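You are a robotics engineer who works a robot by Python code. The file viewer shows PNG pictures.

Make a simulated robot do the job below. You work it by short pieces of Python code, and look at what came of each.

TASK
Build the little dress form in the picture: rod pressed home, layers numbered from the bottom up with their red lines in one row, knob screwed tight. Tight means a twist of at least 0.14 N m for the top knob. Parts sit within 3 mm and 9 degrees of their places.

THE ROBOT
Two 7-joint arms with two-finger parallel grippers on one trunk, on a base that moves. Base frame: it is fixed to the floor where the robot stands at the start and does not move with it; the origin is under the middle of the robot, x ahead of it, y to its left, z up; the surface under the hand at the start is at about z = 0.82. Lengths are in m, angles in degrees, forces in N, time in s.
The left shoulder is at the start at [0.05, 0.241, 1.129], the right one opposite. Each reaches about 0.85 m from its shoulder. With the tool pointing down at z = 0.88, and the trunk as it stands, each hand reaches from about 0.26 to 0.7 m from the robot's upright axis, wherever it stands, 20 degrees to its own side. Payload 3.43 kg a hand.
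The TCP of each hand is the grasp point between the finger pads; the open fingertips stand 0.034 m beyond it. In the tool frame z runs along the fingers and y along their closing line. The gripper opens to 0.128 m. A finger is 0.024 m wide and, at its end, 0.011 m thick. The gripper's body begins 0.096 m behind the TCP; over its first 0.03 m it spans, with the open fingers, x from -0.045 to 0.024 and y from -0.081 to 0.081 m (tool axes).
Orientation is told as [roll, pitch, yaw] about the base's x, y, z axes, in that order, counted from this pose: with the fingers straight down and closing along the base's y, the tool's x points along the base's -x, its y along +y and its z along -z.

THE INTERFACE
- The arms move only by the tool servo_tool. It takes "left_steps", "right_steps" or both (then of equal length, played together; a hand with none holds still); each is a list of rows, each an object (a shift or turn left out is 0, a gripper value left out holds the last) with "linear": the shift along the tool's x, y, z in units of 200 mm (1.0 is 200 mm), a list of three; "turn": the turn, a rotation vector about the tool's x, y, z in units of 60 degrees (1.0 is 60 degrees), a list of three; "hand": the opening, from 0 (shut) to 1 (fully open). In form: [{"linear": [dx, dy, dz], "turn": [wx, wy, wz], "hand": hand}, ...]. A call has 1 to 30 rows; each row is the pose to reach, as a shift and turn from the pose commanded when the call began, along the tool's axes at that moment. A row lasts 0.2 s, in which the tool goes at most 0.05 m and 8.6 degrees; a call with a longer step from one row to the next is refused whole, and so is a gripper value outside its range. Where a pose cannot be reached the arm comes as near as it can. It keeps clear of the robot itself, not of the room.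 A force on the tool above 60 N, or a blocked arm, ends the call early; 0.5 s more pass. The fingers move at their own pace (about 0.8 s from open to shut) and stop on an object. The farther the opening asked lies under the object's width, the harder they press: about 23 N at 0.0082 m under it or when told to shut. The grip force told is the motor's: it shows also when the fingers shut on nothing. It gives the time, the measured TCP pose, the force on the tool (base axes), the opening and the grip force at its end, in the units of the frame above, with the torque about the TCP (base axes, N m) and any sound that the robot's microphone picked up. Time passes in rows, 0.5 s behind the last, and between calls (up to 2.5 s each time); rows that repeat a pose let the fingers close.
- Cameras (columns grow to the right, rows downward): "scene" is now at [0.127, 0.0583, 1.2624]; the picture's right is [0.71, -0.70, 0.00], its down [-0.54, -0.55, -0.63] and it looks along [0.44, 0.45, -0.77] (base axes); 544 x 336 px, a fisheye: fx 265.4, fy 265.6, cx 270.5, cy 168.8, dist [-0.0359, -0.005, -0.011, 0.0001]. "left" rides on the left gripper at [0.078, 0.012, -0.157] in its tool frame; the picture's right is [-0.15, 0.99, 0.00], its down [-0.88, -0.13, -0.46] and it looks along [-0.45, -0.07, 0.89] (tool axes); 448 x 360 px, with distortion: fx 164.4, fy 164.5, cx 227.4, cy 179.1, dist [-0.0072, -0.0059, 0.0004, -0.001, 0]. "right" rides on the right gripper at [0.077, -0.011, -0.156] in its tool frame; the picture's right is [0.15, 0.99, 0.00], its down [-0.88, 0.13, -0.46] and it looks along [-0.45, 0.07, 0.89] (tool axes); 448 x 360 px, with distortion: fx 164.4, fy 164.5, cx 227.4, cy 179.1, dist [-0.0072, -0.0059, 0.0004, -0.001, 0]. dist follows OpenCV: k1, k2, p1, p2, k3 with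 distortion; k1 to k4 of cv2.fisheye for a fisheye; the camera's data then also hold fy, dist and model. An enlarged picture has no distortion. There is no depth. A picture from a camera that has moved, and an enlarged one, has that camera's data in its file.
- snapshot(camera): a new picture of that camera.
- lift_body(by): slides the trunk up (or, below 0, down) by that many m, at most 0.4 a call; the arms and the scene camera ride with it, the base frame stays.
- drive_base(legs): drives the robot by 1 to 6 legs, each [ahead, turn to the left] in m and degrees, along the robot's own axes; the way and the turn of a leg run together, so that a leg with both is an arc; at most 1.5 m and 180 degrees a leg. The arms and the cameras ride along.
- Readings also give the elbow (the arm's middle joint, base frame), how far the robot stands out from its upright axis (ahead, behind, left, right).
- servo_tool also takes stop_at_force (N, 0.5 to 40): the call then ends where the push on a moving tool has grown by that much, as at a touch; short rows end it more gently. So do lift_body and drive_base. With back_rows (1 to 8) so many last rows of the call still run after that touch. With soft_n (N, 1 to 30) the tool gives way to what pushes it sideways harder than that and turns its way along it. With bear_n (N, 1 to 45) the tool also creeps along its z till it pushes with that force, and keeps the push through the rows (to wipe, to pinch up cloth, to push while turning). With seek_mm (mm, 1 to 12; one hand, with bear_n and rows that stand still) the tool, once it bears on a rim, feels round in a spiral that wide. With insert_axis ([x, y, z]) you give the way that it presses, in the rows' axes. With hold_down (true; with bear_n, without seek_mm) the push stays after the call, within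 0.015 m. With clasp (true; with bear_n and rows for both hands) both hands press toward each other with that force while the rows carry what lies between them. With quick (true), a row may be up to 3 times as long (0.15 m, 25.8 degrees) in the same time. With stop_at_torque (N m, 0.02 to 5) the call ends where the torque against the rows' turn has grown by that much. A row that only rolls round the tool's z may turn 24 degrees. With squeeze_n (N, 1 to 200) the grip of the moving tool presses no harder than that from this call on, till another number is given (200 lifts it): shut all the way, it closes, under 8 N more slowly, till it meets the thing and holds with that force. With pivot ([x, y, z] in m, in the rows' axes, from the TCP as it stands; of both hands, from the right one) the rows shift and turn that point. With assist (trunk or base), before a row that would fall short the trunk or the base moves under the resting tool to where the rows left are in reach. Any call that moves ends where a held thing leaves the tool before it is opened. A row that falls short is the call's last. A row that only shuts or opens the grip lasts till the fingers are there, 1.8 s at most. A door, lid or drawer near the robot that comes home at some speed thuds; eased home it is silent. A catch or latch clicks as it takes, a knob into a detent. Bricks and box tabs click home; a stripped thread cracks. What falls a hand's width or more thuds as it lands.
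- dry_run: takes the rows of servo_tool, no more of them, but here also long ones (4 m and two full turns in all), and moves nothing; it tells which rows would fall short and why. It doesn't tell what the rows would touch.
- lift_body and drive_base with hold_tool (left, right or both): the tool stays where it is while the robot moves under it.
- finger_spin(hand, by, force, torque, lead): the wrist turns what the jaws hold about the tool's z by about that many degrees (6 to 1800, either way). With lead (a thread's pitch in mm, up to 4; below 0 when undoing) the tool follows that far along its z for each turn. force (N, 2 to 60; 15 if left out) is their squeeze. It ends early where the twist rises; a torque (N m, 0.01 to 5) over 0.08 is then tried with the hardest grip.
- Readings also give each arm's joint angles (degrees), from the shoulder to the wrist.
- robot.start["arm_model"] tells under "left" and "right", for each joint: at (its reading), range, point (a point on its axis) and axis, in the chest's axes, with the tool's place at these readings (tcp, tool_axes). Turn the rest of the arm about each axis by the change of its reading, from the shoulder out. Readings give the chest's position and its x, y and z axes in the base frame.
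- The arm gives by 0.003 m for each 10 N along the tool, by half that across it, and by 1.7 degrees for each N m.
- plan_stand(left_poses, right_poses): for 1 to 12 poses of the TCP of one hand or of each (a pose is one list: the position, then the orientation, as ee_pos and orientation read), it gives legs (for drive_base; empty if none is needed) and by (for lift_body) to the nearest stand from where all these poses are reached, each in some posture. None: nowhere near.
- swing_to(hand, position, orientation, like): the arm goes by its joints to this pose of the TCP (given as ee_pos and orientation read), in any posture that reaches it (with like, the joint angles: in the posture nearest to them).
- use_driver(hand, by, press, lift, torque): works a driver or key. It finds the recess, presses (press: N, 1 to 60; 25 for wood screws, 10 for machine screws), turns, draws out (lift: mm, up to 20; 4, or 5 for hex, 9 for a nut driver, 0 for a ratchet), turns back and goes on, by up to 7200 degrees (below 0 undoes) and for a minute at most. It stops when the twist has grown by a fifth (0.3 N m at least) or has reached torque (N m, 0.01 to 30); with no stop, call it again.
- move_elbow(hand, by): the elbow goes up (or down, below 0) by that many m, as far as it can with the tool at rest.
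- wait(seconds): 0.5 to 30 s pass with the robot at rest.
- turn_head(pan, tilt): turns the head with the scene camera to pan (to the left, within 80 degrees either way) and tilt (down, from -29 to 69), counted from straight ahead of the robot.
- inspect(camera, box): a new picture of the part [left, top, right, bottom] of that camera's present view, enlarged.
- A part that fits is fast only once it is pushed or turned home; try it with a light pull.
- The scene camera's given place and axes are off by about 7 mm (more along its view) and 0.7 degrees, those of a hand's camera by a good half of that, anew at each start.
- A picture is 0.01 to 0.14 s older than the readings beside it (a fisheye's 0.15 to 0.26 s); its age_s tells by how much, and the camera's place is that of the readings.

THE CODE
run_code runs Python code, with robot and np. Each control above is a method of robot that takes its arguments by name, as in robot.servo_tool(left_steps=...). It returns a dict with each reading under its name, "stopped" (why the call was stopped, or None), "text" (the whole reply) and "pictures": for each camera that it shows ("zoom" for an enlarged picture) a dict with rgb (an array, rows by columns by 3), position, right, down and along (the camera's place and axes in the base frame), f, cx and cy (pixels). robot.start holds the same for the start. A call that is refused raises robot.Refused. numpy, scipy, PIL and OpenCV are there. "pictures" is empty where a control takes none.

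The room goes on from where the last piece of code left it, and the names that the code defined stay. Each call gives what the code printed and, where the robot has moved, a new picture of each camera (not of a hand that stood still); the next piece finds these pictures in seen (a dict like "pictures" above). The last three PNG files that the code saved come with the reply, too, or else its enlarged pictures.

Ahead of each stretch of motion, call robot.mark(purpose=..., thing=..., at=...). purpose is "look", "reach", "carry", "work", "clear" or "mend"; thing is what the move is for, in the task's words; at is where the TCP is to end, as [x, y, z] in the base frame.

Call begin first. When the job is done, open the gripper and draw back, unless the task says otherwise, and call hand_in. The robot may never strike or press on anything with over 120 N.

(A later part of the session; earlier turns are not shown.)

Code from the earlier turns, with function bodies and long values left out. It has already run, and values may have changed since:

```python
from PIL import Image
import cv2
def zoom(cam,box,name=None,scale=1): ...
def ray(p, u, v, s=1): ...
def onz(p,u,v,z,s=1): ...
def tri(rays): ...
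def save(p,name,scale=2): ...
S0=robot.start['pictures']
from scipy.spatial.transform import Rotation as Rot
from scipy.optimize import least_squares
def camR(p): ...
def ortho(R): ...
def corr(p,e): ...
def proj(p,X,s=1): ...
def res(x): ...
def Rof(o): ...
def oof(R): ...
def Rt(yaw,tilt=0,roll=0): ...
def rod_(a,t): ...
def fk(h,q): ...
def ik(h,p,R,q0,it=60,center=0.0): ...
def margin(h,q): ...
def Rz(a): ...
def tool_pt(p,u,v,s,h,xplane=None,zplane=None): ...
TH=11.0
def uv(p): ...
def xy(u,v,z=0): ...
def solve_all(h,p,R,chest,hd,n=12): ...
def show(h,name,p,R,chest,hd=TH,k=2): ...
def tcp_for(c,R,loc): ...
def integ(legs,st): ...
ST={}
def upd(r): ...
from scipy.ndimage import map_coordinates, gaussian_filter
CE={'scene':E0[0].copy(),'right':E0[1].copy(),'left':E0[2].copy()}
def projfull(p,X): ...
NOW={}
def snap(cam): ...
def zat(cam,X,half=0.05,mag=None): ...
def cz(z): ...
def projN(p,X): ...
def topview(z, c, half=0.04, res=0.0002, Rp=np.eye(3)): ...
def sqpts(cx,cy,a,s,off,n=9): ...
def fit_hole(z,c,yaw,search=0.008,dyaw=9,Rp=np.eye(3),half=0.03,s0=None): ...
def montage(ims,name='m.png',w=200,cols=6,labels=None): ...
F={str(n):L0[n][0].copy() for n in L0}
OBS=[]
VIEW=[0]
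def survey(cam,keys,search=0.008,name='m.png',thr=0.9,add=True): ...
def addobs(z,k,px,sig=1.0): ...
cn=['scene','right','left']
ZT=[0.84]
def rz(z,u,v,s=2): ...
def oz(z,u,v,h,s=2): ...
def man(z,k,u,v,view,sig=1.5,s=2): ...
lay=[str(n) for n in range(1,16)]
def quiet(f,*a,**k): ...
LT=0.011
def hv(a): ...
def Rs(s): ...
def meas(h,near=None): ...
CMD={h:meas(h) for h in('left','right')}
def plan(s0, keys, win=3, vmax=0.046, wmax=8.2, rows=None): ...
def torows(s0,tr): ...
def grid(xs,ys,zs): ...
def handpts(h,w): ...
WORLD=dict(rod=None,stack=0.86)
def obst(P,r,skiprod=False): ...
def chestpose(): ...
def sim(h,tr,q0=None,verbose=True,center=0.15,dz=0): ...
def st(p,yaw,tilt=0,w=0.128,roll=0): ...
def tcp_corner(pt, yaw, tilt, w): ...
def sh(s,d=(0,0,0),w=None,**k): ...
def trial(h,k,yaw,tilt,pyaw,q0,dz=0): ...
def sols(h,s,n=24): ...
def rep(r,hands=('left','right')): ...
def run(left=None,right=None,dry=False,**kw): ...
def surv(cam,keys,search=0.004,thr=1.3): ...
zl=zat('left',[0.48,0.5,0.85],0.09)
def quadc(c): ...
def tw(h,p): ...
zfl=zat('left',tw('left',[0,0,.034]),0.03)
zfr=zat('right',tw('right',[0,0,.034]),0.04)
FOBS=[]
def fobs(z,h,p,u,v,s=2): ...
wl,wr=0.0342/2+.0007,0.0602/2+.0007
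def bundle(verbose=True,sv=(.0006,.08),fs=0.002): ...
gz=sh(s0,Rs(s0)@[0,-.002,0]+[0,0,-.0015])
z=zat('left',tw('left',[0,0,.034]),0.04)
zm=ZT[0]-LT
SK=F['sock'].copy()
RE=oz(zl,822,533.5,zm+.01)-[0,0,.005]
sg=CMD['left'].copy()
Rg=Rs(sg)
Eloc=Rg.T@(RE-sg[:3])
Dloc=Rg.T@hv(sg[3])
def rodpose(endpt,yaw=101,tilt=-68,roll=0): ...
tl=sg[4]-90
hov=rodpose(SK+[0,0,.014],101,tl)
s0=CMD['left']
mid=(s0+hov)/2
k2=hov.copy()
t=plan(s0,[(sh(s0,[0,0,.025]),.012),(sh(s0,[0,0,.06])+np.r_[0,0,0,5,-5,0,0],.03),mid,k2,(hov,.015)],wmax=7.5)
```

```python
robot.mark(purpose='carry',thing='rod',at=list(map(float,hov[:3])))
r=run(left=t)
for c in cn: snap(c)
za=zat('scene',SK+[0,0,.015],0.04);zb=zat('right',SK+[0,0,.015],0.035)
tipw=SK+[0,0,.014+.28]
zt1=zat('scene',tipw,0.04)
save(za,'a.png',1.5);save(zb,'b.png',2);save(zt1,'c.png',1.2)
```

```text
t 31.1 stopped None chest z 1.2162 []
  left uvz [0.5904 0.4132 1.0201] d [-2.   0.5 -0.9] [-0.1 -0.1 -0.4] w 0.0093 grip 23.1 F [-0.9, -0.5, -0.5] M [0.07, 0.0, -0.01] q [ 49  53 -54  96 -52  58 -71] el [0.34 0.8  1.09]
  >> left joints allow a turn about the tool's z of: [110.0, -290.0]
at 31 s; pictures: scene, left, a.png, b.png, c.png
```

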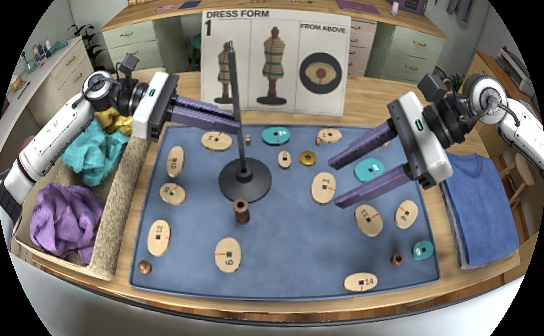

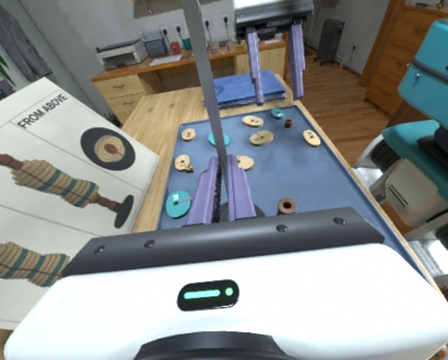

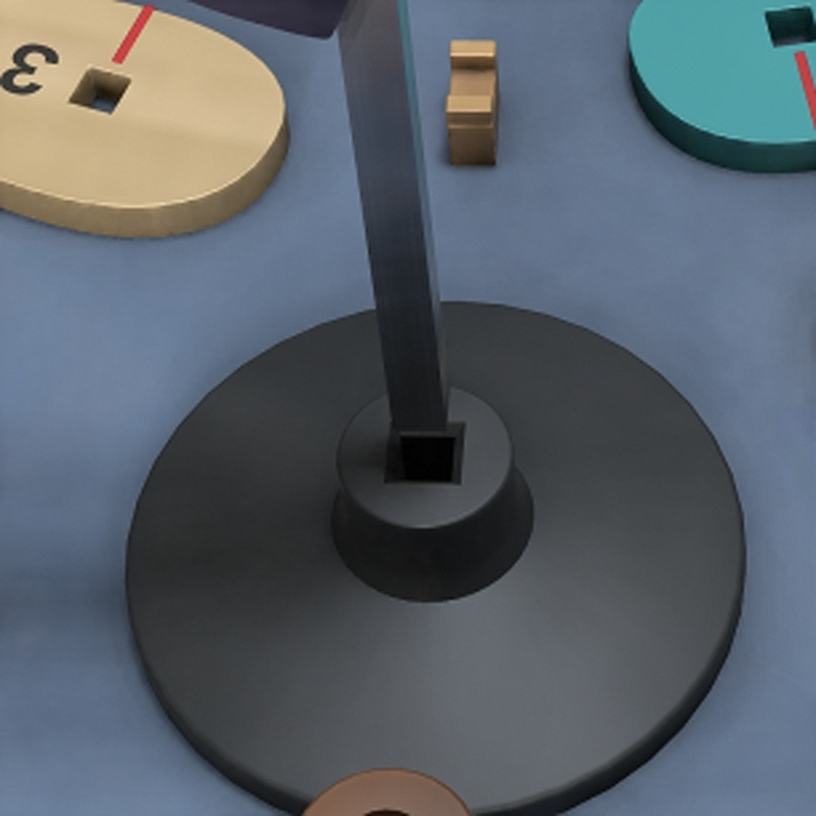

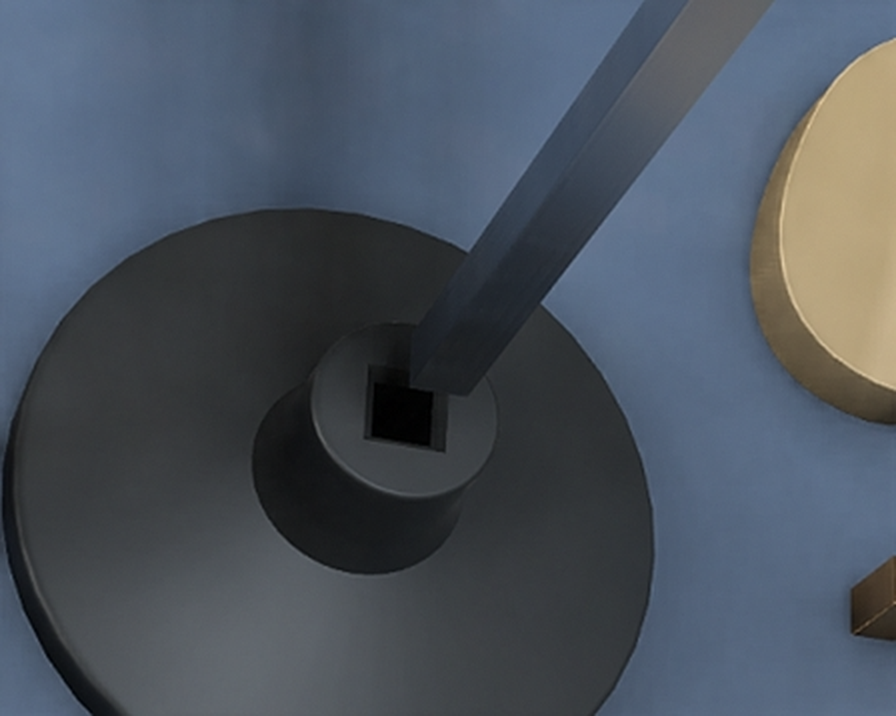

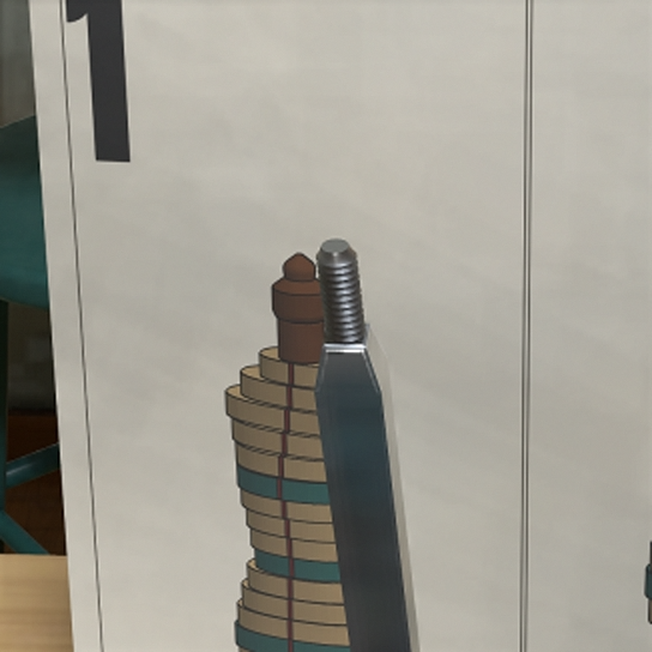

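```python
def enh(z,name,scale,crop=None,gamma=0.55,pts=None):
    im=np.clip((z['rgb']/255.)**gamma*255,0,255).astype(np.uint8);im=cv2.resize(im,None,fx=scale,fy=scale,interpolation=cv2.INTER_CUBIC)
    if pts is not None:
        for P in pts:
            p=(projN(cz(z),np.array(P))+.5)*scale-.5
            if p.ndim==1: cv2.circle(im,tuple(np.round(p).astype(int)),2,(0,255,0),-1)
            else: cv2.polylines(im,[np.round(p*16).astype(np.int32)],True,(0,255,0),1,cv2.LINE_AA,4)
    if crop: im=im[crop[1]:crop[3],crop[0]:crop[2]]
    if name: Image.fromarray(im).save(name)
    return im
def sq(c,yaw,s): return np.array([np.array(c)+hv(yaw+45+90*k)*s/2**.5 for k in range(4)])
def rodR(a): return Rot.from_rotvec(Rz(TH)@[a[0],a[1],0]).as_matrix()@Rz(TH+np.degrees(a[2]))
def linedist(z,A,B,u,v,s):
    a,b=[(projN(cz(z),X)+.5)*s-.5 for X in(A,B)];d=(b-a)/np.linalg.norm(b-a);return d[0]*(v-a[1])-d[1]*(u-a[0])
def fr(x):
    E=x[:3];R=rodR(x[3:6]);r=[]
    def edge(i,j): return E+R@[i*.005,j*.005,0],E+R@[i*.005,j*.005,.1]
    for z,s,e,pts in[(za,1.5,(-1,1),[(338,35),(390,428)]),(za,1.5,(1,-1),[(410,0),(447,395)]),(zb,2,(-1,1),[(641,0),(470,252)]),(zb,2,(1,-1),[(776,0),(468,396)]),(zb,2,(-1,-1),[(688,0)])]:
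        r+=[linedist(z,*edge(*e),u,v,s)/1.5 for u,v in pts]
    r+=list(((projN(cz(zb),edge(1,-1)[0])+.5)*2-.5-[468,396])/1.5)
    r+=[linedist(za,edge(-1,1)[0],edge(-1,-1)[0],418,431,1.5)/1.5]
    r+=list(((projN(cz(zt1),E+R@[0,0,.297])+.5)*1.2-.5-[336,246])/[3,8])
    r+=[x[5]/np.radians(.3)]
    return np.array(r)
so=least_squares(fr,np.r_[SK+[0,0,.014],0,0,0],x_scale=1e-3);print(np.round(so.fun,1));xr=so.x
sa=quadc([(390,420),(465,423),(462,484),(385,481)]);sb=quadc([(369,365),(449,378),(445,452),(364,438)])
S2,rr=tri([rz(za,*sa,1.5),rz(zb,*sb,2)]);print('sock',S2,rr,S2-SK)
print('end - sock (uvz)',uv(xr[:3]-S2)*1e3,'lean about u,v',np.degrees(xr[3:]))
a=enh(za,None,2,(420,480,720,700),pts=[sq(xr[:3],TH,.01),sq(S2,TH,.0142)]);b=enh(zb,None,2,(270,290,570,510),pts=[sq(xr[:3],TH,.01),sq(S2,TH,.0142)])
montage([a,b],'a.png',520,2)
```

```text
[ 0.3 -0.4  1.5 -1.5 -1.2  0.7  0.7 -0.5  0.1  1.  -0.6 -1.5  1.2 -0.6 -0.1]
sock [0.5068 0.4865 0.8686] [np.float64(0.00024392448262489075), np.float64(0.0002439244826249615)] [-0.0017 -0.0009  0.0034]
end - sock (uvz) [ 0.2814  0.1911 13.1891] lean about u,v [ 0.2178 -0.4324 -0.0301]
at 31 s; pictures: a.png
```

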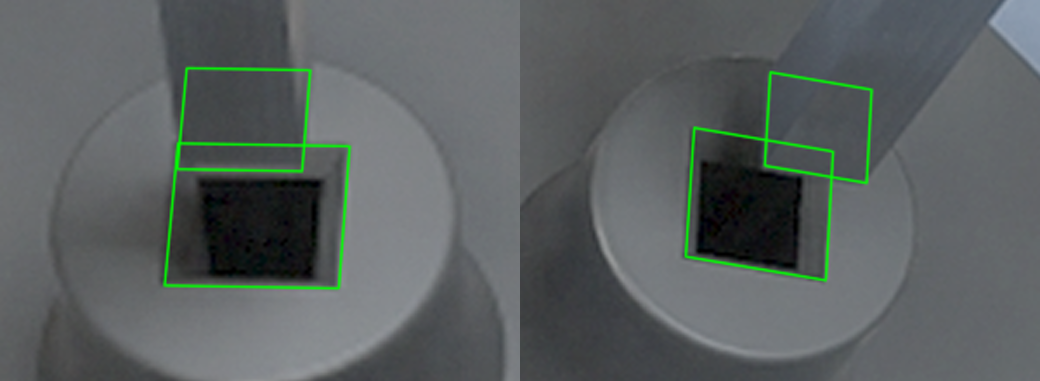

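```python
def state_of(p,R,near,w):
    o=oof(R);s=np.r_[p,o[2],-o[1],o[0],w];s[3]+=360*np.round((near[3]-s[3])/360);return s
def rot_about(s,pt,rv):
    D=Rot.from_rotvec(rv).as_matrix();return state_of(pt+D@(s[:3]-pt),D@Rs(s),s,s[6])
m=meas('left',CMD['left']);m[6]=0;CMD['left']=m
s1=rot_about(m,xr[:3],Rz(TH)@[-xr[3]*.8,-xr[4]*.9,0]);s1[:2]-=(xr[:3]-S2)[:2]
print(s1)
robot.mark(purpose='work',thing='rod',at=list(map(float,s1[:3]-[0,0,.043])))
zs=[.003,.006,.009]+list(np.arange(.011,.0515,.002))
r=run(left=np.array([sh(s1,[0,0,-d]) for d in zs]),stop_at_force=8)
print('went down',(s1[2]-ST['left_ee_pos'][2])*1000)
snap('scene');za=zat('scene',SK+[0,0,.015],0.04);save(za,'a.png',1.2)
```

```text
[  0.5013   0.5187   1.02   101.8802 -68.3716   0.6551   0.    ]
t 36.5 stopped stopped in row 24 (left hand): the force on the tool changed by as much as was asked; the commanded pose now lies on the row's line, as far along as the tool got chest z 1.2161 [('heard', 'snap')]
  left uvz [0.5925 0.4127 0.9755] d [0. 0. 0.] [0. 0. 0.] w 0.0093 grip 23.4 F [-3.1, 1.1, -0.2] M [-0.18, -0.1, -0.09] q [ 45  50 -54  92 -52  58 -77] el [0.33 0.79 1.08]
  >> left joints allow a turn about the tool's z of: [100.0, -300.0]
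  >> heard: snap
  >> stopped in row 24 (left hand): the force on the tool changed by as much as was asked; the commanded pose now lies on the row's line, as far along as the tool got
went down 44.499685975601054
at 36 s; pictures: scene, left, a.png
```

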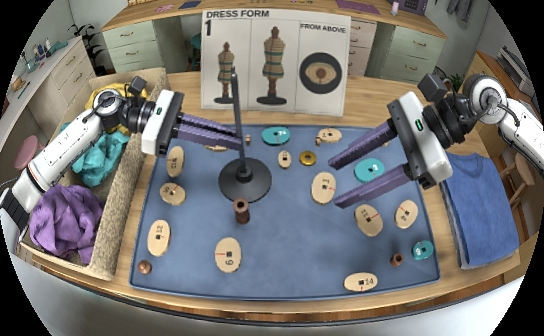

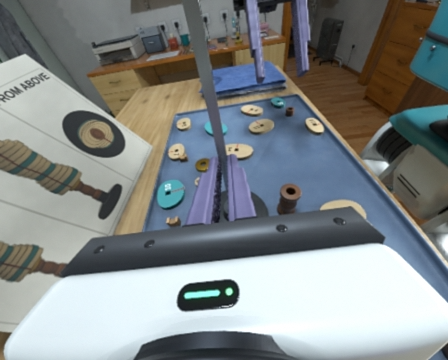

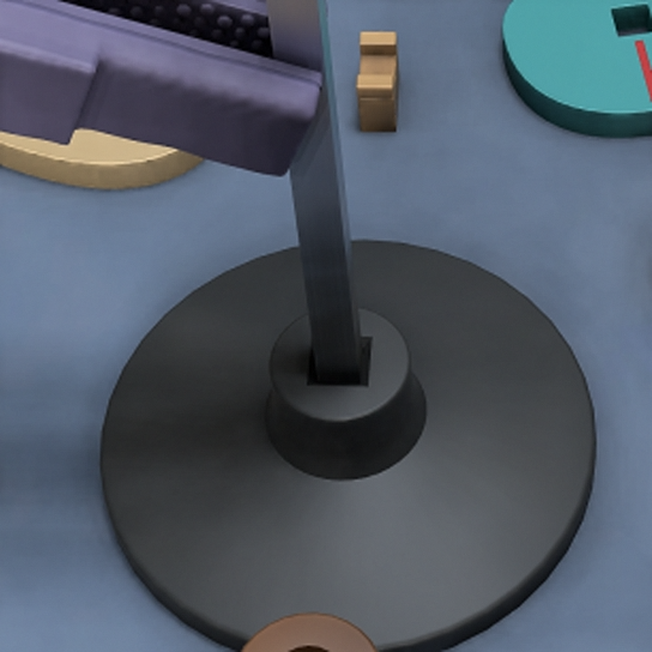

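```python
s1=CMD['left'].copy()
robot.mark(purpose='work',thing='rod',at=list(map(float,s1[:3])))
def tipz():
    snap('scene');return zat('scene',np.r_[SK[:2],1.125],0.03)
t0=tipz()
r=run(left=np.array([sh(s1,[0,0,-d]) for d in(.002,.004,.005,.005,.005)]))
t1=tipz()
r=run(left=np.array([sh(s1,[0,0,d]) for d in(-.002,0,.001,.001,.001)]))
t2=tipz()
montage([t0['rgb'],t1['rgb'],t2['rgb']],'a.png',380,3)
```

```text
t 37.5 stopped None chest z 1.217 []
  left uvz [0.5924 0.4129 0.9754] d [-0.2  0.1  4.9] [-0.1 -0.1 -0.2] w 0.0093 grip 22.9 F [-2.3, 0.4, 8.7] M [-0.09, 0.01, -0.06] q [ 45  50 -54  92 -52  58 -77] el [0.33 0.79 1.08]
  >> left joints allow a turn about the tool's z of: [100.0, -300.0]
t 38.6 stopped None chest z 1.2163 []
  left uvz [0.5924 0.4129 0.9755] d [-0.2  0.1 -1. ] [0.1 0.  0. ] w 0.0093 grip 23.1 F [0.8, -3.0, -2.5] M [-0.18, -0.14, -0.03] q [ 45  51 -54  92 -52  58 -77] el [0.33 0.79 1.08]
  >> left joints allow a turn about the tool's z of: [100.0, -300.0]
at 39 s; pictures: scene, a.png
```

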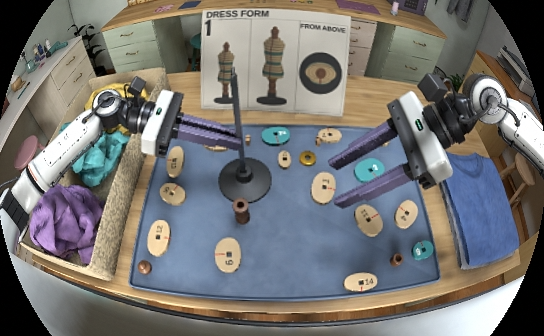

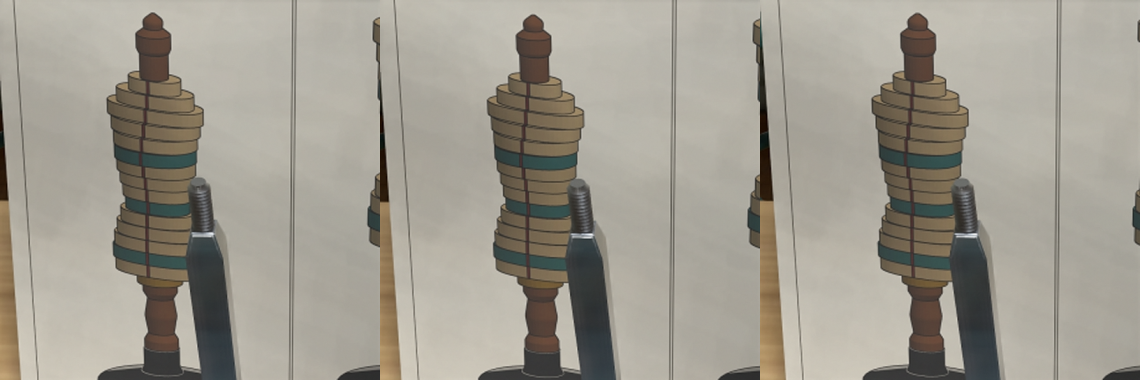

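```python
WORLD['rod']=np.r_[SK[:2],1.133];WORLD['stack']=0.865
s0=CMD['left'].copy()
back=sh(s0,-Rs(s0)[:,2]*.04,w=.056)
robot.mark(purpose='clear',thing='rod',at=list(map(float,back[:3])))
PLOC=np.array([0,0,.016])
Rp=Rt(101,-40);gp=st(F['post']-[0,0,.012]-Rp@PLOC,101,-40,.056)
t=plan(s0,[(sh(s0,w=.056),None,2),(back,.02),(sh(gp,-Rp[:,2]*.055),.035),(gp,.016)])
t[:,6]=.056
sim('left',t);print(np.round([uv(s[:3]+Rs(s)@[0,0,.034]) for s in t],3))
robot.mark(purpose='reach',thing='turned post',at=list(map(float,gp[:3])))
r=run(left=t)
for c in cn: snap(c)
zl=zat('left',F['post'],0.045);zs=zat('scene',np.r_[SK[:2],1.125],0.025);save(zl,'a.png',2);save(zs,'b.png',1)
```

```text
left n=14 err=0.0 margin=(np.float64(26.0), 4, 9) q=[ 51  53 -73 116 -94  52 -38] el=[0.34 0.79 1.09] [('fing-rod', 18, 6), ('fore-basket', 43, 0), ('upper-basket', 47, 0)]
[[0.593 0.381 0.964]
 [0.593 0.381 0.964]
 [0.593 0.384 0.965]
 [0.593 0.393 0.969]
 [0.588 0.405 0.97 ]
 [0.575 0.412 0.963]
 [0.553 0.411 0.946]
 [0.527 0.407 0.924]
 [0.508 0.402 0.906]
 [0.499 0.394 0.89 ]
 [0.498 0.384 0.878]
 [0.498 0.375 0.867]
 [0.498 0.37  0.861]
 [0.498 0.369 0.859]]
t 42.4 stopped None chest z 1.2164 []
  left uvz [0.4978 0.3919 0.8843] d [ 0.   1.5 -1.2] [0.1 0.3 0. ] w 0.0561 grip 0.1 F [0.4, -0.4, 0.3] M [-0.03, -0.01, 0.01] q [ 49  53 -71 116 -94  53 -38] el [0.34 0.8  1.09]
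  >> left joints allow a turn about the tool's z of: [130.0, -210.0]
at 42 s; pictures: scene, left, a.png, b.png
```

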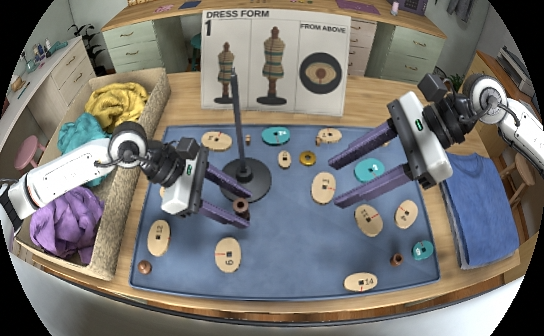

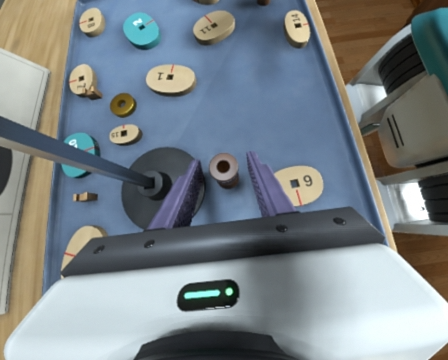

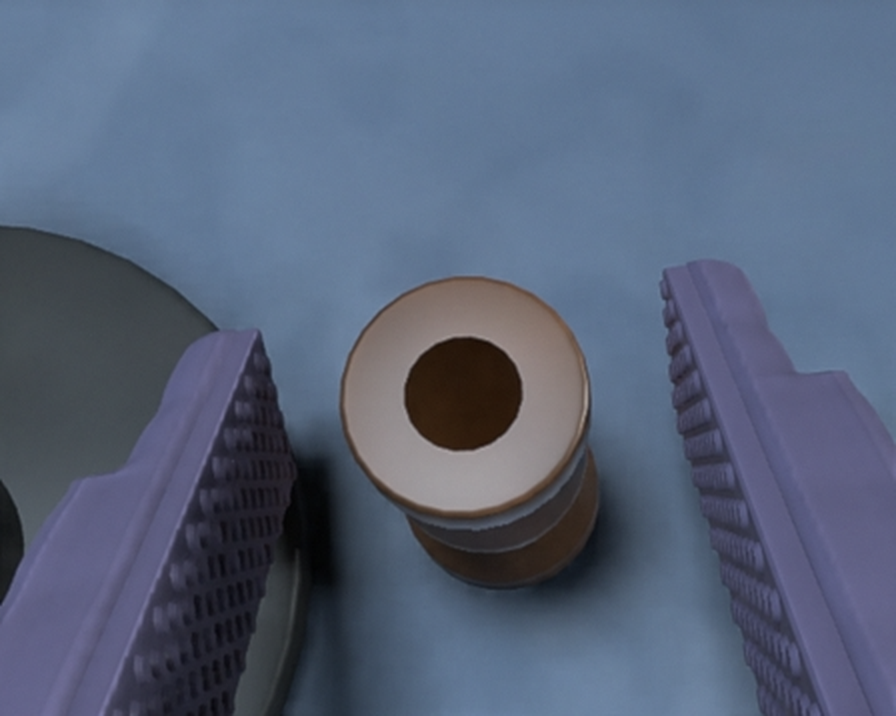

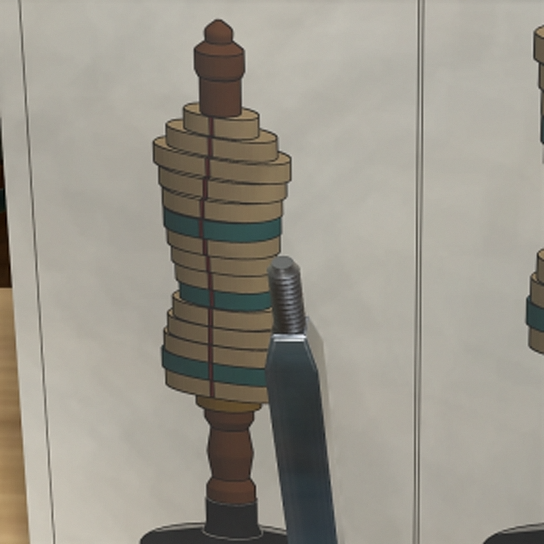

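```python
o=surv('left',lay);vl=VIEW[0];man(zl,'post',463,394,vl,1)
fobs(zl,'left',[.012,-(.056/2+.0007),.034],258,330);fobs(zl,'left',[.012,.056/2+.0007,.034],664,269)
o=surv('scene',lay);vs=VIEW[0];F['tip']=np.r_[SK[:2],1.133];man(zs,'tip',282,265,vs,1,s=1)
bundle();print(F['post'],F['sock'],F['tip'])
o_,d_=ray(cz(zs),282,265,1);k=((F['sock']-o_)[:2]@d_[:2])/(d_[:2]@d_[:2]);print('tip over socket',o_+k*d_,uv(o_+k*d_-F['sock']))
r=run(left=np.array([sh(CMD['left'],w=0)]*3))
snap('left');zl=zat('left',F['post'],0.045);save(zl,'a.png',2)
```

```text
left view 12 ['1', '2', '7', '8', '9', '15'] mean d [-1.1  4.2]
scene view 13 ['1', '2', '3', '4', '7', '9', '10', '11', '12', '14', '15'] mean d [0.3 0.1]
scene [-1.8  1.7  1.6] [0.14 0.91 0.15] sd [0.6 0.6 0.9] [0.06 0.07 0.07]
right [-3.1  0.1 -9.3] [-0.2   0.3  -0.52] sd [0.4 0.4 0.9] [0.06 0.07 0.08]
left [1.9 1.  0.2] [-0.14  0.41  0.34] sd [0.3 0.4 0.8] [0.05 0.05 0.07]
zt 0.8343 +- 0.0008 rms 0.38 worst [('right', -2, '4', 1.1), ('scene', -1, '1', 1.0), ('left', -3, '9', 0.8)] fing [ 1.1  3.4  0.1  4.5 -0.9 -0.2 -1.2 -0.4 -0.5 -3.4 -1.7 -2.8]
[0.4155 0.4686 0.8835] [0.5083 0.488  0.8636] [0.5067 0.4874 1.1302]
tip over socket [0.5083 0.488  1.1295] [ 0.     -0.      0.2659]
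t 43.8 stopped None chest z 1.2164 []
  left uvz [0.4977 0.3917 0.8844] d [-0.1  1.3 -1.1] [0.2 0.3 0.1] w 0.0278 grip 23.0 F [-0.8, -1.2, 0.5] M [-0.02, 0.02, -0.03] q [ 49  53 -71 116 -94  53 -38] el [0.34 0.8  1.09]
  >> left joints allow a turn about the tool's z of: [130.0, -210.0]
at 44 s; pictures: scene, left, a.png
```

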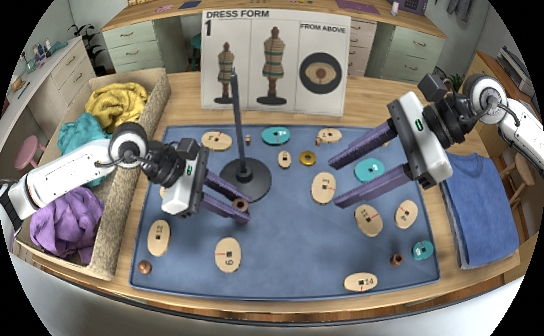

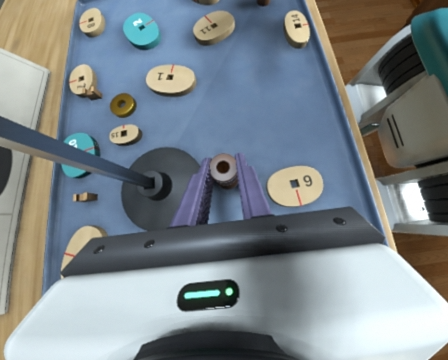

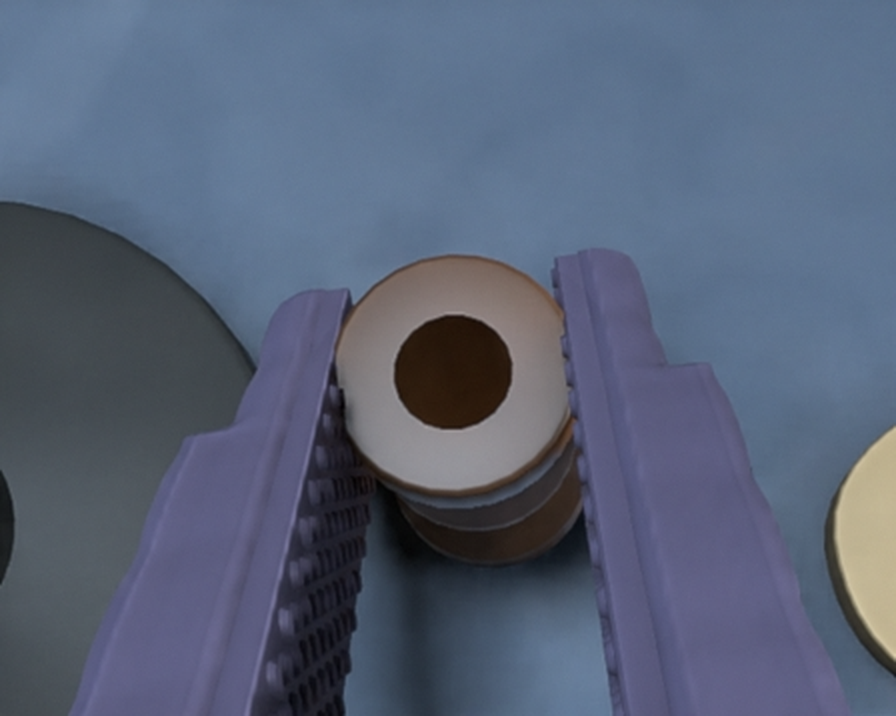

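```python
for o in FOBS: print(o['cam'],o['R'].T@(o['X']-o['pos']),o['xy'])
for h in('left','right'):
    p=snap(h);m=meas(h);print(h,Rs(m).T@(p['position']-m[:3]),Rs(m).T@p['along'],p['position'],ST[h+'_ee_pos'])
for h in('left','right'):
    p=S0[h];R=Rof(robot.start[h+'_orientation']);print(h,R.T@(p['position']-robot.start[h+'_ee_pos']),R.T@p['along'])
print(zl['position'],zl['f'],zl['cx'],zl['cy'],zl['rgb'].shape)
print(robot.snapshot(camera='left')['text'])
```

```text
left [-0.0194 -0.023   0.2003] [-0.1164 -0.1288]
left [ 0.0158 -0.0276  0.1979] [ 0.0624 -0.1566]
right [-0.0302 -0.031   0.1957] [-0.1342 -0.1561]
right [ 0.0307 -0.023   0.1999] [ 0.16   -0.1115]
left [-0.031  -0.0245  0.2017] [-0.1701 -0.1216]
left [ 0.0258 -0.032   0.1979] [ 0.1165 -0.1647]
left [ 0.0765  0.0124 -0.1569] [-0.4498 -0.0674  0.8907] [0.3939 0.5177 1.054 ] [0.4138, 0.4795, 0.8844]
right [ 0.0781 -0.0103 -0.1546] [-0.4521  0.0654  0.8896] [0.4295 0.2459 1.191 ] [0.4321, 0.2864, 1.0223]
left [ 0.0778  0.0101 -0.1567] [-0.4513 -0.0654  0.8899]
right [ 0.0785 -0.0114 -0.1563] [-0.4477  0.0672  0.8916]
[0.3939 0.5177 1.054 ] 709.1 244.9 237.9 (358, 448, 3)
taken
at 44 s; pictures: none, as the robot has not moved
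```

```python
for c in cn:
    seenv=set()
    for o in OBS:
        if o['cam']==c and o['view']>0 and o['view'] not in seenv:
            seenv.add(o['view']);print(c,o['view'],o['pos'],np.round(Rot.from_matrix(o['R']).as_euler('zyx',degrees=True),3))
    p=snap(c);print(c,'now',p['position'],np.round(Rot.from_matrix(ortho(camR(p))).as_euler('zyx',degrees=True),3))
print(zb['position'],np.round(Rot.from_matrix(ortho(camR(zb))).as_euler('zyx',degrees=True),3))
for z in (za,t0,t1,t2,zs): print(z['position'],np.round(Rot.from_matrix(ortho(camR(z))).as_euler('zyx',degrees=True),3))
```

```text
scene 2 [0.1673 0.4171 1.2624] [  28.343   21.264 -146.108]
scene 4 [0.1961 0.3669 1.3407] [  74.865   34.063 -171.391]
scene 9 [0.1958 0.3669 1.3443] [  74.858   34.092 -171.384]
scene 13 [0.196  0.3668 1.3446] [  74.865   34.071 -171.383]
scene now [0.1959 0.3667 1.3446] [  74.864   34.077 -171.382]
right 1 [0.2787 0.3682 1.2896] [-109.882   25.819 -171.172]
right 5 [0.2777 0.368  1.3739] [-109.934   25.743 -171.09 ]
right 7 [0.4302 0.246  1.1899] [ -18.437    1.188 -166.632]
right 11 [0.4301 0.2459 1.1904] [ -18.438    1.193 -166.602]
right now [0.4295 0.2459 1.191 ] [ -18.433    1.209 -166.572]
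left 3 [0.1253 0.5995 1.331 ] [ -91.192   27.163 -179.421]
left 6 [0.1276 0.6012 1.4144] [ -91.237   27.09  -179.393]
left 8 [0.297  0.5548 1.1227] [ -94.295   38.708 -175.771]
left 10 [0.276  0.5503 0.9765] [ -95.868   48.373 -172.483]
left 12 [0.394  0.5177 1.0539] [176.636   6.224 168.087]
left now [0.3939 0.5177 1.054 ] [176.631   6.191 168.049]
[0.4296 0.246  1.191 ] [ -18.431    1.198 -166.577]
[0.1957 0.3667 1.3446] [  74.861   34.091 -171.382]
[0.1957 0.3667 1.3446] [  74.861   34.091 -171.382]
[0.1951 0.3666 1.3448] [  74.849   34.118 -171.364]
[0.1962 0.3665 1.3445] [  74.869   34.062 -171.374]
[0.196  0.3668 1.3446] [  74.865   34.071 -171.383]
at 44 s; pictures: none, as the robot has not moved
```

```python
TC={}
for h,sgn in(('left',1),('right',-1)):
    az,tl_=np.radians(8.42)*sgn,np.radians(27.05)
    al=np.array([-np.sin(tl_)*np.cos(az),-np.sin(tl_)*np.sin(az),np.cos(tl_)]);ri=np.array([-np.sin(az),np.cos(az),0])
    TC[h]=(np.array([.0775,.0115*sgn,-.1565]),np.array([ri,np.cross(al,ri),al]).T)
def pose_from(p,h):
    R=ortho(camR(p))@TC[h][1].T;return np.array(p['position'])-R@TC[h][0],R
DEV={'left':[],'right':[]}
def true(h,fresh=True):
    p,R=pose_from(snap(h) if fresh else NOW[h],h);s=state_of(p,R,CMD[h],ST[h+'_width'])
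    m=meas(h);e=np.r_[R.T@(m[:3]-p)*1e3,np.degrees(Rot.from_matrix(R.T@Rs(m)).as_rotvec())]
    if not DEV[h] or np.abs(DEV[h][-1]-e).max()>.15: DEV[h].append(e)
    return s
def tw(h,p):
    x,R=pose_from(NOW[h],h);return x+R@np.array(p)
loc=[('left',[.012,-wl,.034]),('left',[.012,wl,.034]),('right',[.012,-wr,.034]),('right',[.012,wr,.034]),('left',[.012,-.0287,.034]),('left',[.012,.0287,.034])]
for o,(h,p) in zip(FOBS,loc):
    R=o['R']@TC[h][1].T;o['X']=o['pos']-R@TC[h][0]+R@np.array(p)
for sv in[(.0006,.08),(.0002,.02),(.00005,.005)]:
    bundle(sv=sv,fs=.0015);V=np.array([e for v,e in bundle.V.items() if v>0]);print(np.round(V[:,:3].std(0)*1e3,2),np.round(np.degrees(V[:,3:].std(0)),3),F['sock'])
print(true('left'),CMD['left'],DEV)
```

```text
scene [-2.1  1.9  2.6] [0.14 0.9  0.13] sd [0.6 0.6 0.8] [0.06 0.07 0.07]
right [-2.  -0.2 -8.3] [-0.19  0.28 -0.54] sd [0.3 0.3 0.8] [0.06 0.07 0.08]
left [2.1 0.6 1.1] [-0.13  0.42  0.33] sd [0.2 0.2 0.7] [0.05 0.05 0.07]
zt 0.8335 +- 0.0007 rms 0.37 worst [('right', -2, '4', 1.1), ('scene', -1, '1', 1.0), ('left', -3, '9', 0.9)] fing [ 0.4 -0.9 -0.9  0.3  0.6 -0.2 -0.8 -0.5  0.6 -0.5 -0.4  0.3]
[0.32 0.41 0.41] [0.03  0.04  0.031] [0.5084 0.4885 0.8628]
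scene [-2.3  2.   2. ] [0.18 0.93 0.18] sd [0.4 0.4 0.5] [0.04 0.04 0.04]
right [-2.1 -0.  -8.9] [-0.23  0.29 -0.5 ] sd [0.3 0.3 0.4] [0.04 0.04 0.04]
left [2.2 0.7 0.3] [-0.19  0.42  0.38] sd [0.2 0.2 0.4] [0.03 0.03 0.04]
zt 0.834 +- 0.0003 rms 0.57 worst [('right', -2, '4', 1.6), ('right', 1, '12', 1.6), ('left', -3, '9', 1.6)] fing [ 0.3 -1.5 -1.4 -0.3  1.1 -0.8 -0.9 -1.2  0.6 -1.1 -1.1 -0.3]
[0.34 0.38 0.2 ] [0.018 0.035 0.013] [0.5085 0.4884 0.8633]
scene [-2.4  2.2  2.7] [0.18 0.95 0.24] sd [0.4 0.4 0.2] [0.03 0.03 0.03]
right [-2.1  0.3 -7.8] [-0.18  0.28 -0.41] sd [0.3 0.3 0.3] [0.03 0.03 0.03]
left [2.2 0.5 0.6] [-0.24  0.42  0.45] sd [0.1 0.1 0.2] [0.01 0.02 0.02]
zt 0.8338 +- 0.0002 rms 1.46 worst [('right', 1, '12', 4.9), ('right', 1, '9', 4.6), ('left', 3, '14', 3.8)] fing [ 0.1 -1.5 -1.5 -0.4  0.7 -1.6 -0.3 -2.2  0.3 -1.  -1.1 -0.4]
[0.28 0.3  0.02] [0.007 0.025 0.001] [0.5085 0.4882 0.8631]
[  0.4129   0.4803   0.8841 101.1118 -39.7005   0.029    0.0278] [  0.4139   0.4782   0.8855 101.     -40.       0.       0.    ] {'left': [array([ 0.9546, -0.7441,  0.3767, -0.0147, -0.0004, -0.0679])], 'right': []}
at 44 s; pictures: none, as the robot has not moved
```

```python
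_b=bundle
def rebundle(v=False): _b(v,sv=(.0004,.04),fs=.0015)
rebundle(True);zm=ZT[0]-LT;SK=F['sock'].copy();print(SK,uv(SK),F['tip'])
def edgefit(z,A,B,half=0.005,yaw=TH,n=12,rng_=0.004):
    # offset of a vertical square rod's two silhouette edges, across the view (m), at n points from A to B
    p=cz(z);out=[];im=gaussian_filter(z['rgb'].astype(float),(1,1,0))
    for P in np.linspace(A,B,n):
        d=P-p['position'];d[2]=0;d/=np.linalg.norm(d);nrm=np.array([-d[1],d[0],0]);C=sq(P,yaw,2*half)
        s=(C-P)@nrm;res=[]
        for c in(C[s.argmin()],C[s.argmax()]):
            o=np.linspace(-rng_,rng_,81);px=projN(p,c+o[:,None]*nrm)
            if px.min()<2 or px[:,0].max()>im.shape[1]-3 or px[:,1].max()>im.shape[0]-3: res.append(np.nan);continue
            v=np.stack([map_coordinates(im[...,k],[px[:,1],px[:,0]],order=1) for k in range(3)],1);gm=np.linalg.norm(np.gradient(v,axis=0),axis=1);res.append(o[gm.argmax()])
        out.append([P[2],*np.array(res)*1e3])
    return np.array(out),nrm
snap('left');z=zat('left',SK+[0,0,.10],0.07);e,nrm=edgefit(z,SK+[0,0,.01],SK+[0,0,.14]);print(uv(nrm),e.T.round(2))
enh(z,'a.png',1.6,pts=[np.array([c+[0,0,.0],c+[0,0,.14]]) for c in sq(SK,TH,.01)])
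s=true('left');Ptop=oz(zl,453,372,F['post'][2]);print(Ptop-F['post']);Pl=Rs(s).T@(Ptop-s[:3]);print(Pl)
```

```text
scene [-2.2  2.   2.3] [0.16 0.91 0.15] sd [0.5 0.5 0.7] [0.05 0.05 0.05]
right [-2.  -0.2 -8.7] [-0.22  0.29 -0.53] sd [0.3 0.3 0.6] [0.05 0.05 0.06]
left [2.1 0.6 0.7] [-0.15  0.42  0.35] sd [0.2 0.2 0.6] [0.03 0.04 0.05]
zt 0.8338 +- 0.0005 rms 0.41 worst [('right', -2, '4', 1.2), ('left', -3, '9', 1.1), ('left', 3, '13', 1.0)] fing [ 0.4 -1.2 -1.1  0.1  0.9 -0.4 -0.9 -0.7  0.7 -0.8 -0.7  0.1]
[0.5084 0.4884 0.8631] [0.5923 0.3824 0.8631] [0.5064 0.4876 1.1299]
[0.4264 0.9045 0.    ] [[ 0.87  0.88  0.9   0.91  0.92  0.93  0.94  0.96  0.97  0.98  0.99  1.  ]
 [-0.3  -0.4  -0.3  -0.3  -0.3  -0.3  -0.4  -0.3  -0.3  -0.3  -0.4    nan]
 [-0.3  -0.3  -0.2  -0.3  -0.3  -0.3   2.7  -0.4  -0.3  -0.3  -0.1    nan]]
[-0.0007  0.0004  0.    ]
[0.0079 0.     0.0079]
at 44 s; pictures: a.png
```

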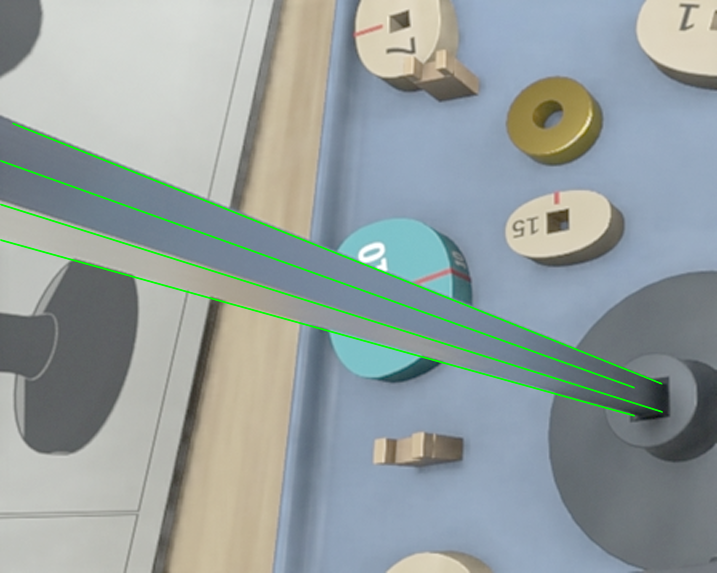

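```python
def run(left=None,right=None,dry=False,**kw):
    T={h:t for h,t in(('left',left),('right',right)) if t is not None};n=max(len(t) for t in T.values())
    T={h:np.vstack([t,np.repeat(t[-1:],n-len(t),0)]) for h,t in T.items()}
    if dry:
        print('dry:',robot.dry_run(**{h+'_steps':torows(CMD[h],t) for h,t in T.items()})['text']);return
    r=upd(robot.servo_tool(**{h+'_steps':torows(CMD[h],t) for h,t in T.items()},**kw))
    print('t',r['time'],'rows',n,'stopped',r['stopped'] and r['stopped'][:60],'chest z',r['chest position'][2],r.get('heard',''))
    for h,t in T.items():
        CMD[h]=t[-1].copy();s=true(h);d=s-CMD[h]
        print(' ',h,'uvz',np.round(uv(s[:3]),4),'d',np.round(uv(d[:3])*1e3,1),np.round(d[3:6],2),'w',round(s[6],4),'grip',r[h+'_gripper_force'],'F',r[h+'_ft_force'],'q',np.round(r[h+'_joint angles']).astype(int),'el',np.round(uv(r[h+'_elbow']),2))
        s[6]=CMD[h][6];CMD[h]=s
    known=('time','left_','right_','trunk','robot x','stands','chest','head','left joints','right joints','heard','stopped in')
    for l in r['text'].split('\n'):
        if l and not l.startswith(known): print('  >>',l)
    return r
def sync(h):
    s=true(h);s[6]=CMD[h][6];CMD[h]=s;return s.copy()
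s0=sync('left');sync('right')
ZTIP=1.1297
def place_state(loc,pt,yaw,tilt,roll=0,w=0): return st(np.array(pt)-Rt(yaw,tilt,roll)@loc,yaw,tilt,w,roll)
hov=place_state(Pl,np.r_[SK[:2],ZTIP+.060+.008],101,s0[4],s0[5])
k1=sh(s0,[0,0,.03]);k2=hov.copy();k2[:3]+=xy(-.05,0,.004);k3=sh(hov,[0,0,.012])
t=plan(s0,[(k1,.02),k2,(k3,.03),(hov,.012)]);sim('left',t)
print(np.round([uv(s[:3]+Rs(s)@Pl-[0,0,.06]) for s in t[-8:]],3))
robot.mark(purpose='carry',thing='turned post',at=list(map(float,hov[:3])))
r=run(left=t)
snap('scene');zs=zat('scene',np.r_[SK[:2],1.15],0.04);zl=zat('left',np.r_[SK[:2],1.16],0.045)
s=CMD['left'];Pw=s[:3]+Rs(s)@Pl
def circ(c,r): return np.array([np.array(c)+hv(a)*r for a in range(0,360,10)])
enh(zs,'a.png',1.4,pts=[circ(Pw,.0075),circ(Pw-[0,0,.06],.0155),np.r_[SK[:2],ZTIP]],gamma=.8)
enh(zl,'b.png',1.8,pts=[circ(Pw,.0075),circ(Pw-[0,0,.06],.0155),np.r_[SK[:2],ZTIP],sq(SK,TH,.01)],gamma=.8)
```

```text
left n=14 err=0.0 margin=(np.float64(24.0), 4, 3) q=[102  44 -78  92 -56  78 -35] el=[0.41 0.76 1.27] [('fing-rod', 30, 8), ('body-rod', 49, 4), ('fore-basket', 57, 0)]
[[0.524 0.382 1.024]
 [0.531 0.382 1.068]
 [0.54  0.382 1.107]
 [0.556 0.382 1.134]
 [0.574 0.382 1.144]
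 [0.588 0.382 1.143]
 [0.592 0.382 1.14 ]
 [0.592 0.382 1.138]]
t 46.9 rows 14 stopped None chest z 1.2183 
  left uvz [0.5922 0.3942 1.1995] d [-0.1  0.6  0.8] [-0.01 -0.09 -0.01] w 0.0278 grip 23.2 F [-0.8, 0.3, -1.1] q [ 87  39 -55  92 -69  89 -29] el [0.43 0.74 1.22]
at 47 s; pictures: scene, left, a.png, b.png
```

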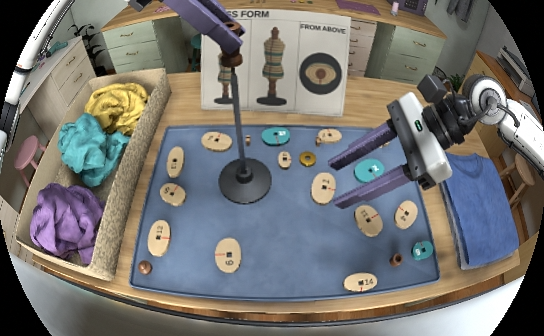

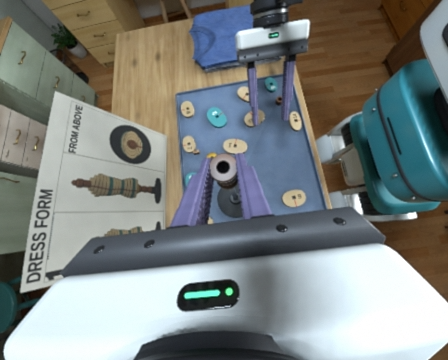

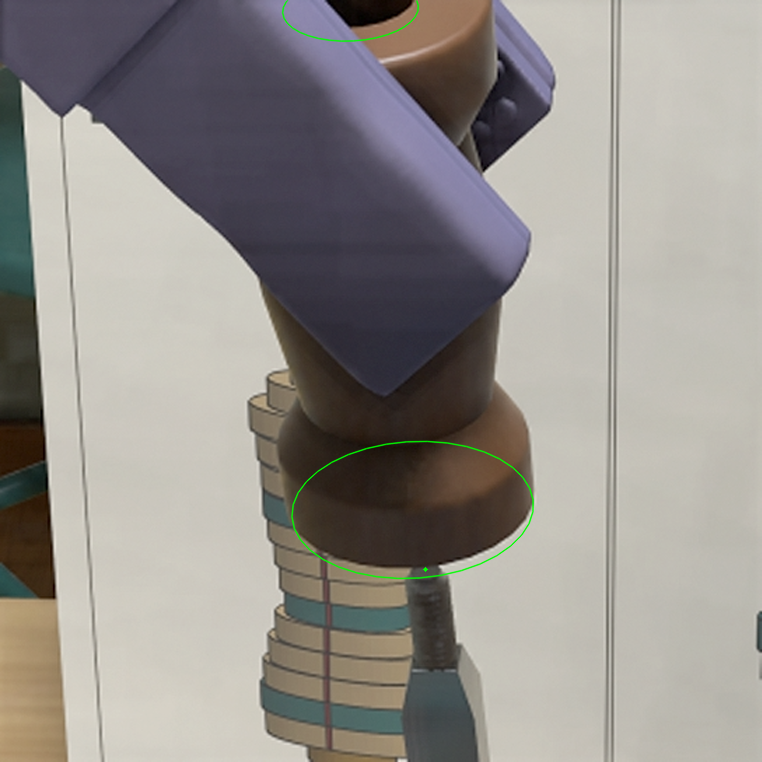

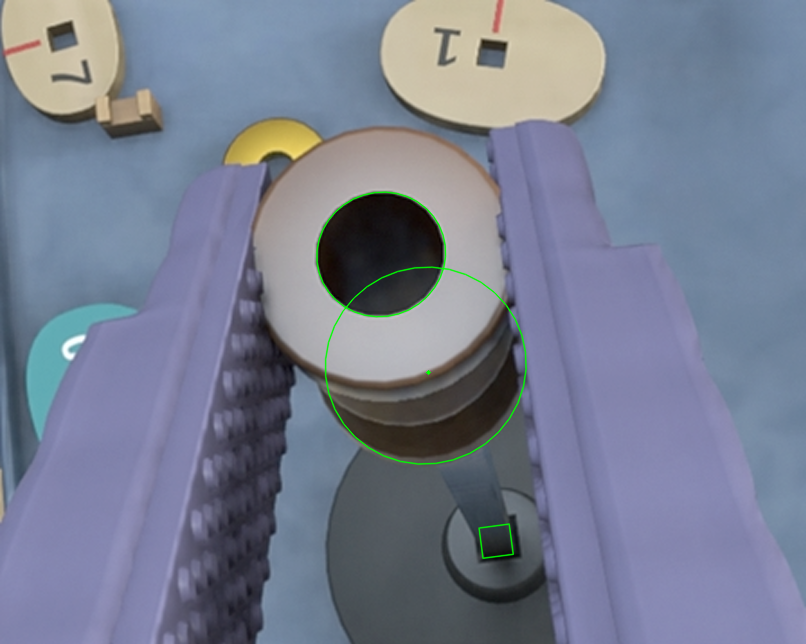

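```python
def fit_circle(z,c,r0,search=0.005,sign=1,half=0.03,arc=(0,360)):
    res=0.0001;im=topview(z,c,half,res);n=im.shape[0]//2
    def samp(G,P): return map_coordinates(G,[n-P[...,0]/res,n-P[...,1]/res],order=1,mode='nearest')
    A=np.radians(np.linspace(*arc,48,endpoint=False));U=np.stack([np.cos(A),np.sin(A)],-1)
    f=gaussian_filter(np.log(im.astype(float)+15),(2.5,2.5,0));ds=np.arange(-search,search+1e-9,.0004);DX,DY=np.meshgrid(ds,ds,indexing='ij');D=np.stack([DX,DY],-1)[:,:,None,:]
    d=np.sqrt(sum((samp(f[...,k],D+U*(r0+.0006))-samp(f[...,k],D+U*(r0-.0006)))**2 for k in range(3)))
    sc=np.tanh(d/.25).mean(-1);i=np.unravel_index(sc.argmax(),sc.shape);par=np.array([DX[i],DY[i],r0]);offs=np.arange(-.001,.00101,.00005)
    G=gaussian_filter(im.astype(float)/255,(1.5,1.5,0))
    for it in range(2):
        Ps=par[:2]+U[None]*(par[2]+offs)[:,None,None];dV=np.sqrt(sum(gaussian_filter(np.gradient(samp(G[...,k],Ps),axis=0),(1.5,0))**2 for k in range(3)))
        EP=np.take_along_axis(Ps,dV.argmax(0)[None,:,None],0)[0];w=np.clip(dV.max(0)/.005,0,1)
        so=least_squares(lambda q:np.r_[w*(np.linalg.norm(EP-q[:2],axis=1)-q[2])/.00015,(q[2]-r0)/.0004],par,loss='soft_l1',x_scale=1e-3);par=so.x
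    X=np.array(c)+[par[0],par[1],0];vis=im.copy();cv2.circle(vis,(int(n-par[1]/res),int(n-par[0]/res)),int(par[2]/res),(0,255,0),2)
    return dict(X=X,r=par[2],score=sc.max(),rms=np.sqrt(np.mean(so.fun**2))*.15,vis=vis,px=projN(cz(z),X),z=z)
ims=[]
F['washer'][2]=zm+.008;F['neck'][2]=zm+.02
for cam in cn:
    snap(cam);VIEW[0]+=1
    for k in('washer','neck'):
        z=zat(cam,F[k],0.04)
        if z is None: continue
        h=fit_circle(z,F[k],.0075,.006);print(cam,k,h['X'],round(h['r']*1e3,2),round(h['score'],2),round(h['rms'],2));ims.append(h['vis'])
        if h['score']>.85 and h['rms']<.3: addobs(z,k,h['px'])
montage(ims,'a.png',200,6)
s0=CMD['left'].copy();al=place_state(Pl,np.r_[SK[:2],ZTIP+.060+.008]+xy(0,-.0003),101,s0[4]+.09,s0[5])
robot.mark(purpose='carry',thing='turned post',at=list(map(float,al[:3]-[0,0,ZTIP+.008-SK[2]])))
r=run(left=np.array([sh(al,[0,0,-d]) for d in np.arange(.004,.0401,.004)]),stop_at_force=4)
if not r['stopped']:
    seat=sh(al,[0,0,-(ZTIP+.008-SK[2])]);t=plan(CMD['left'],[(sh(seat,[0,0,.012]),.032),(seat,.006)]);sim('left',t)
    r=run(left=t)
```

```text
scene washer [0.6014 0.3537 0.8308] 7.52 1.0 0.06
scene neck [0.3727 0.1261 0.8428] 7.51 0.97 0.06
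right washer [0.6007 0.3556 0.8308] 7.54 1.0 0.04
right neck [0.3683 0.1342 0.8428] 7.35 0.09 0.15
left washer [0.5999 0.3524 0.8308] 7.33 0.59 0.35
left neck [0.3719 0.1248 0.8428] 7.33 0.98 0.28
t 49.3 rows 10 stopped None chest z 1.2208 
  left uvz [0.5921 0.393  1.1581] d [-0.3 -0.3 -0.7] [-0.03 -0.1  -0.08] w 0.0278 grip 23.1 F [0.2, 0.5, 0.0] q [ 82  41 -57  96 -71  85 -31] el [0.42 0.75 1.2 ]
 left n=12 err=0.0 margin=(np.float64(34.0), 6, 0) q=[ 65  46 -77  96 -79  58 -48] el=[0.39 0.76 1.13] [('fing-rod', 0, 0), ('cam-rod', 24, 9), ('body-rod', 49, 5)]
t 52.0 rows 12 stopped None chest z 1.2208 
  left uvz [0.5938 0.3935 0.9261] d [1.5 0.2 1.9] [-0.07 -0.14  0.03] w 0.0271 grip 23.1 F [-2.4, -2.5, 1.5] q [ 57  44 -65  96 -85  64 -47] el [0.38 0.76 1.1 ]
at 52 s; pictures: scene, left, a.png
```

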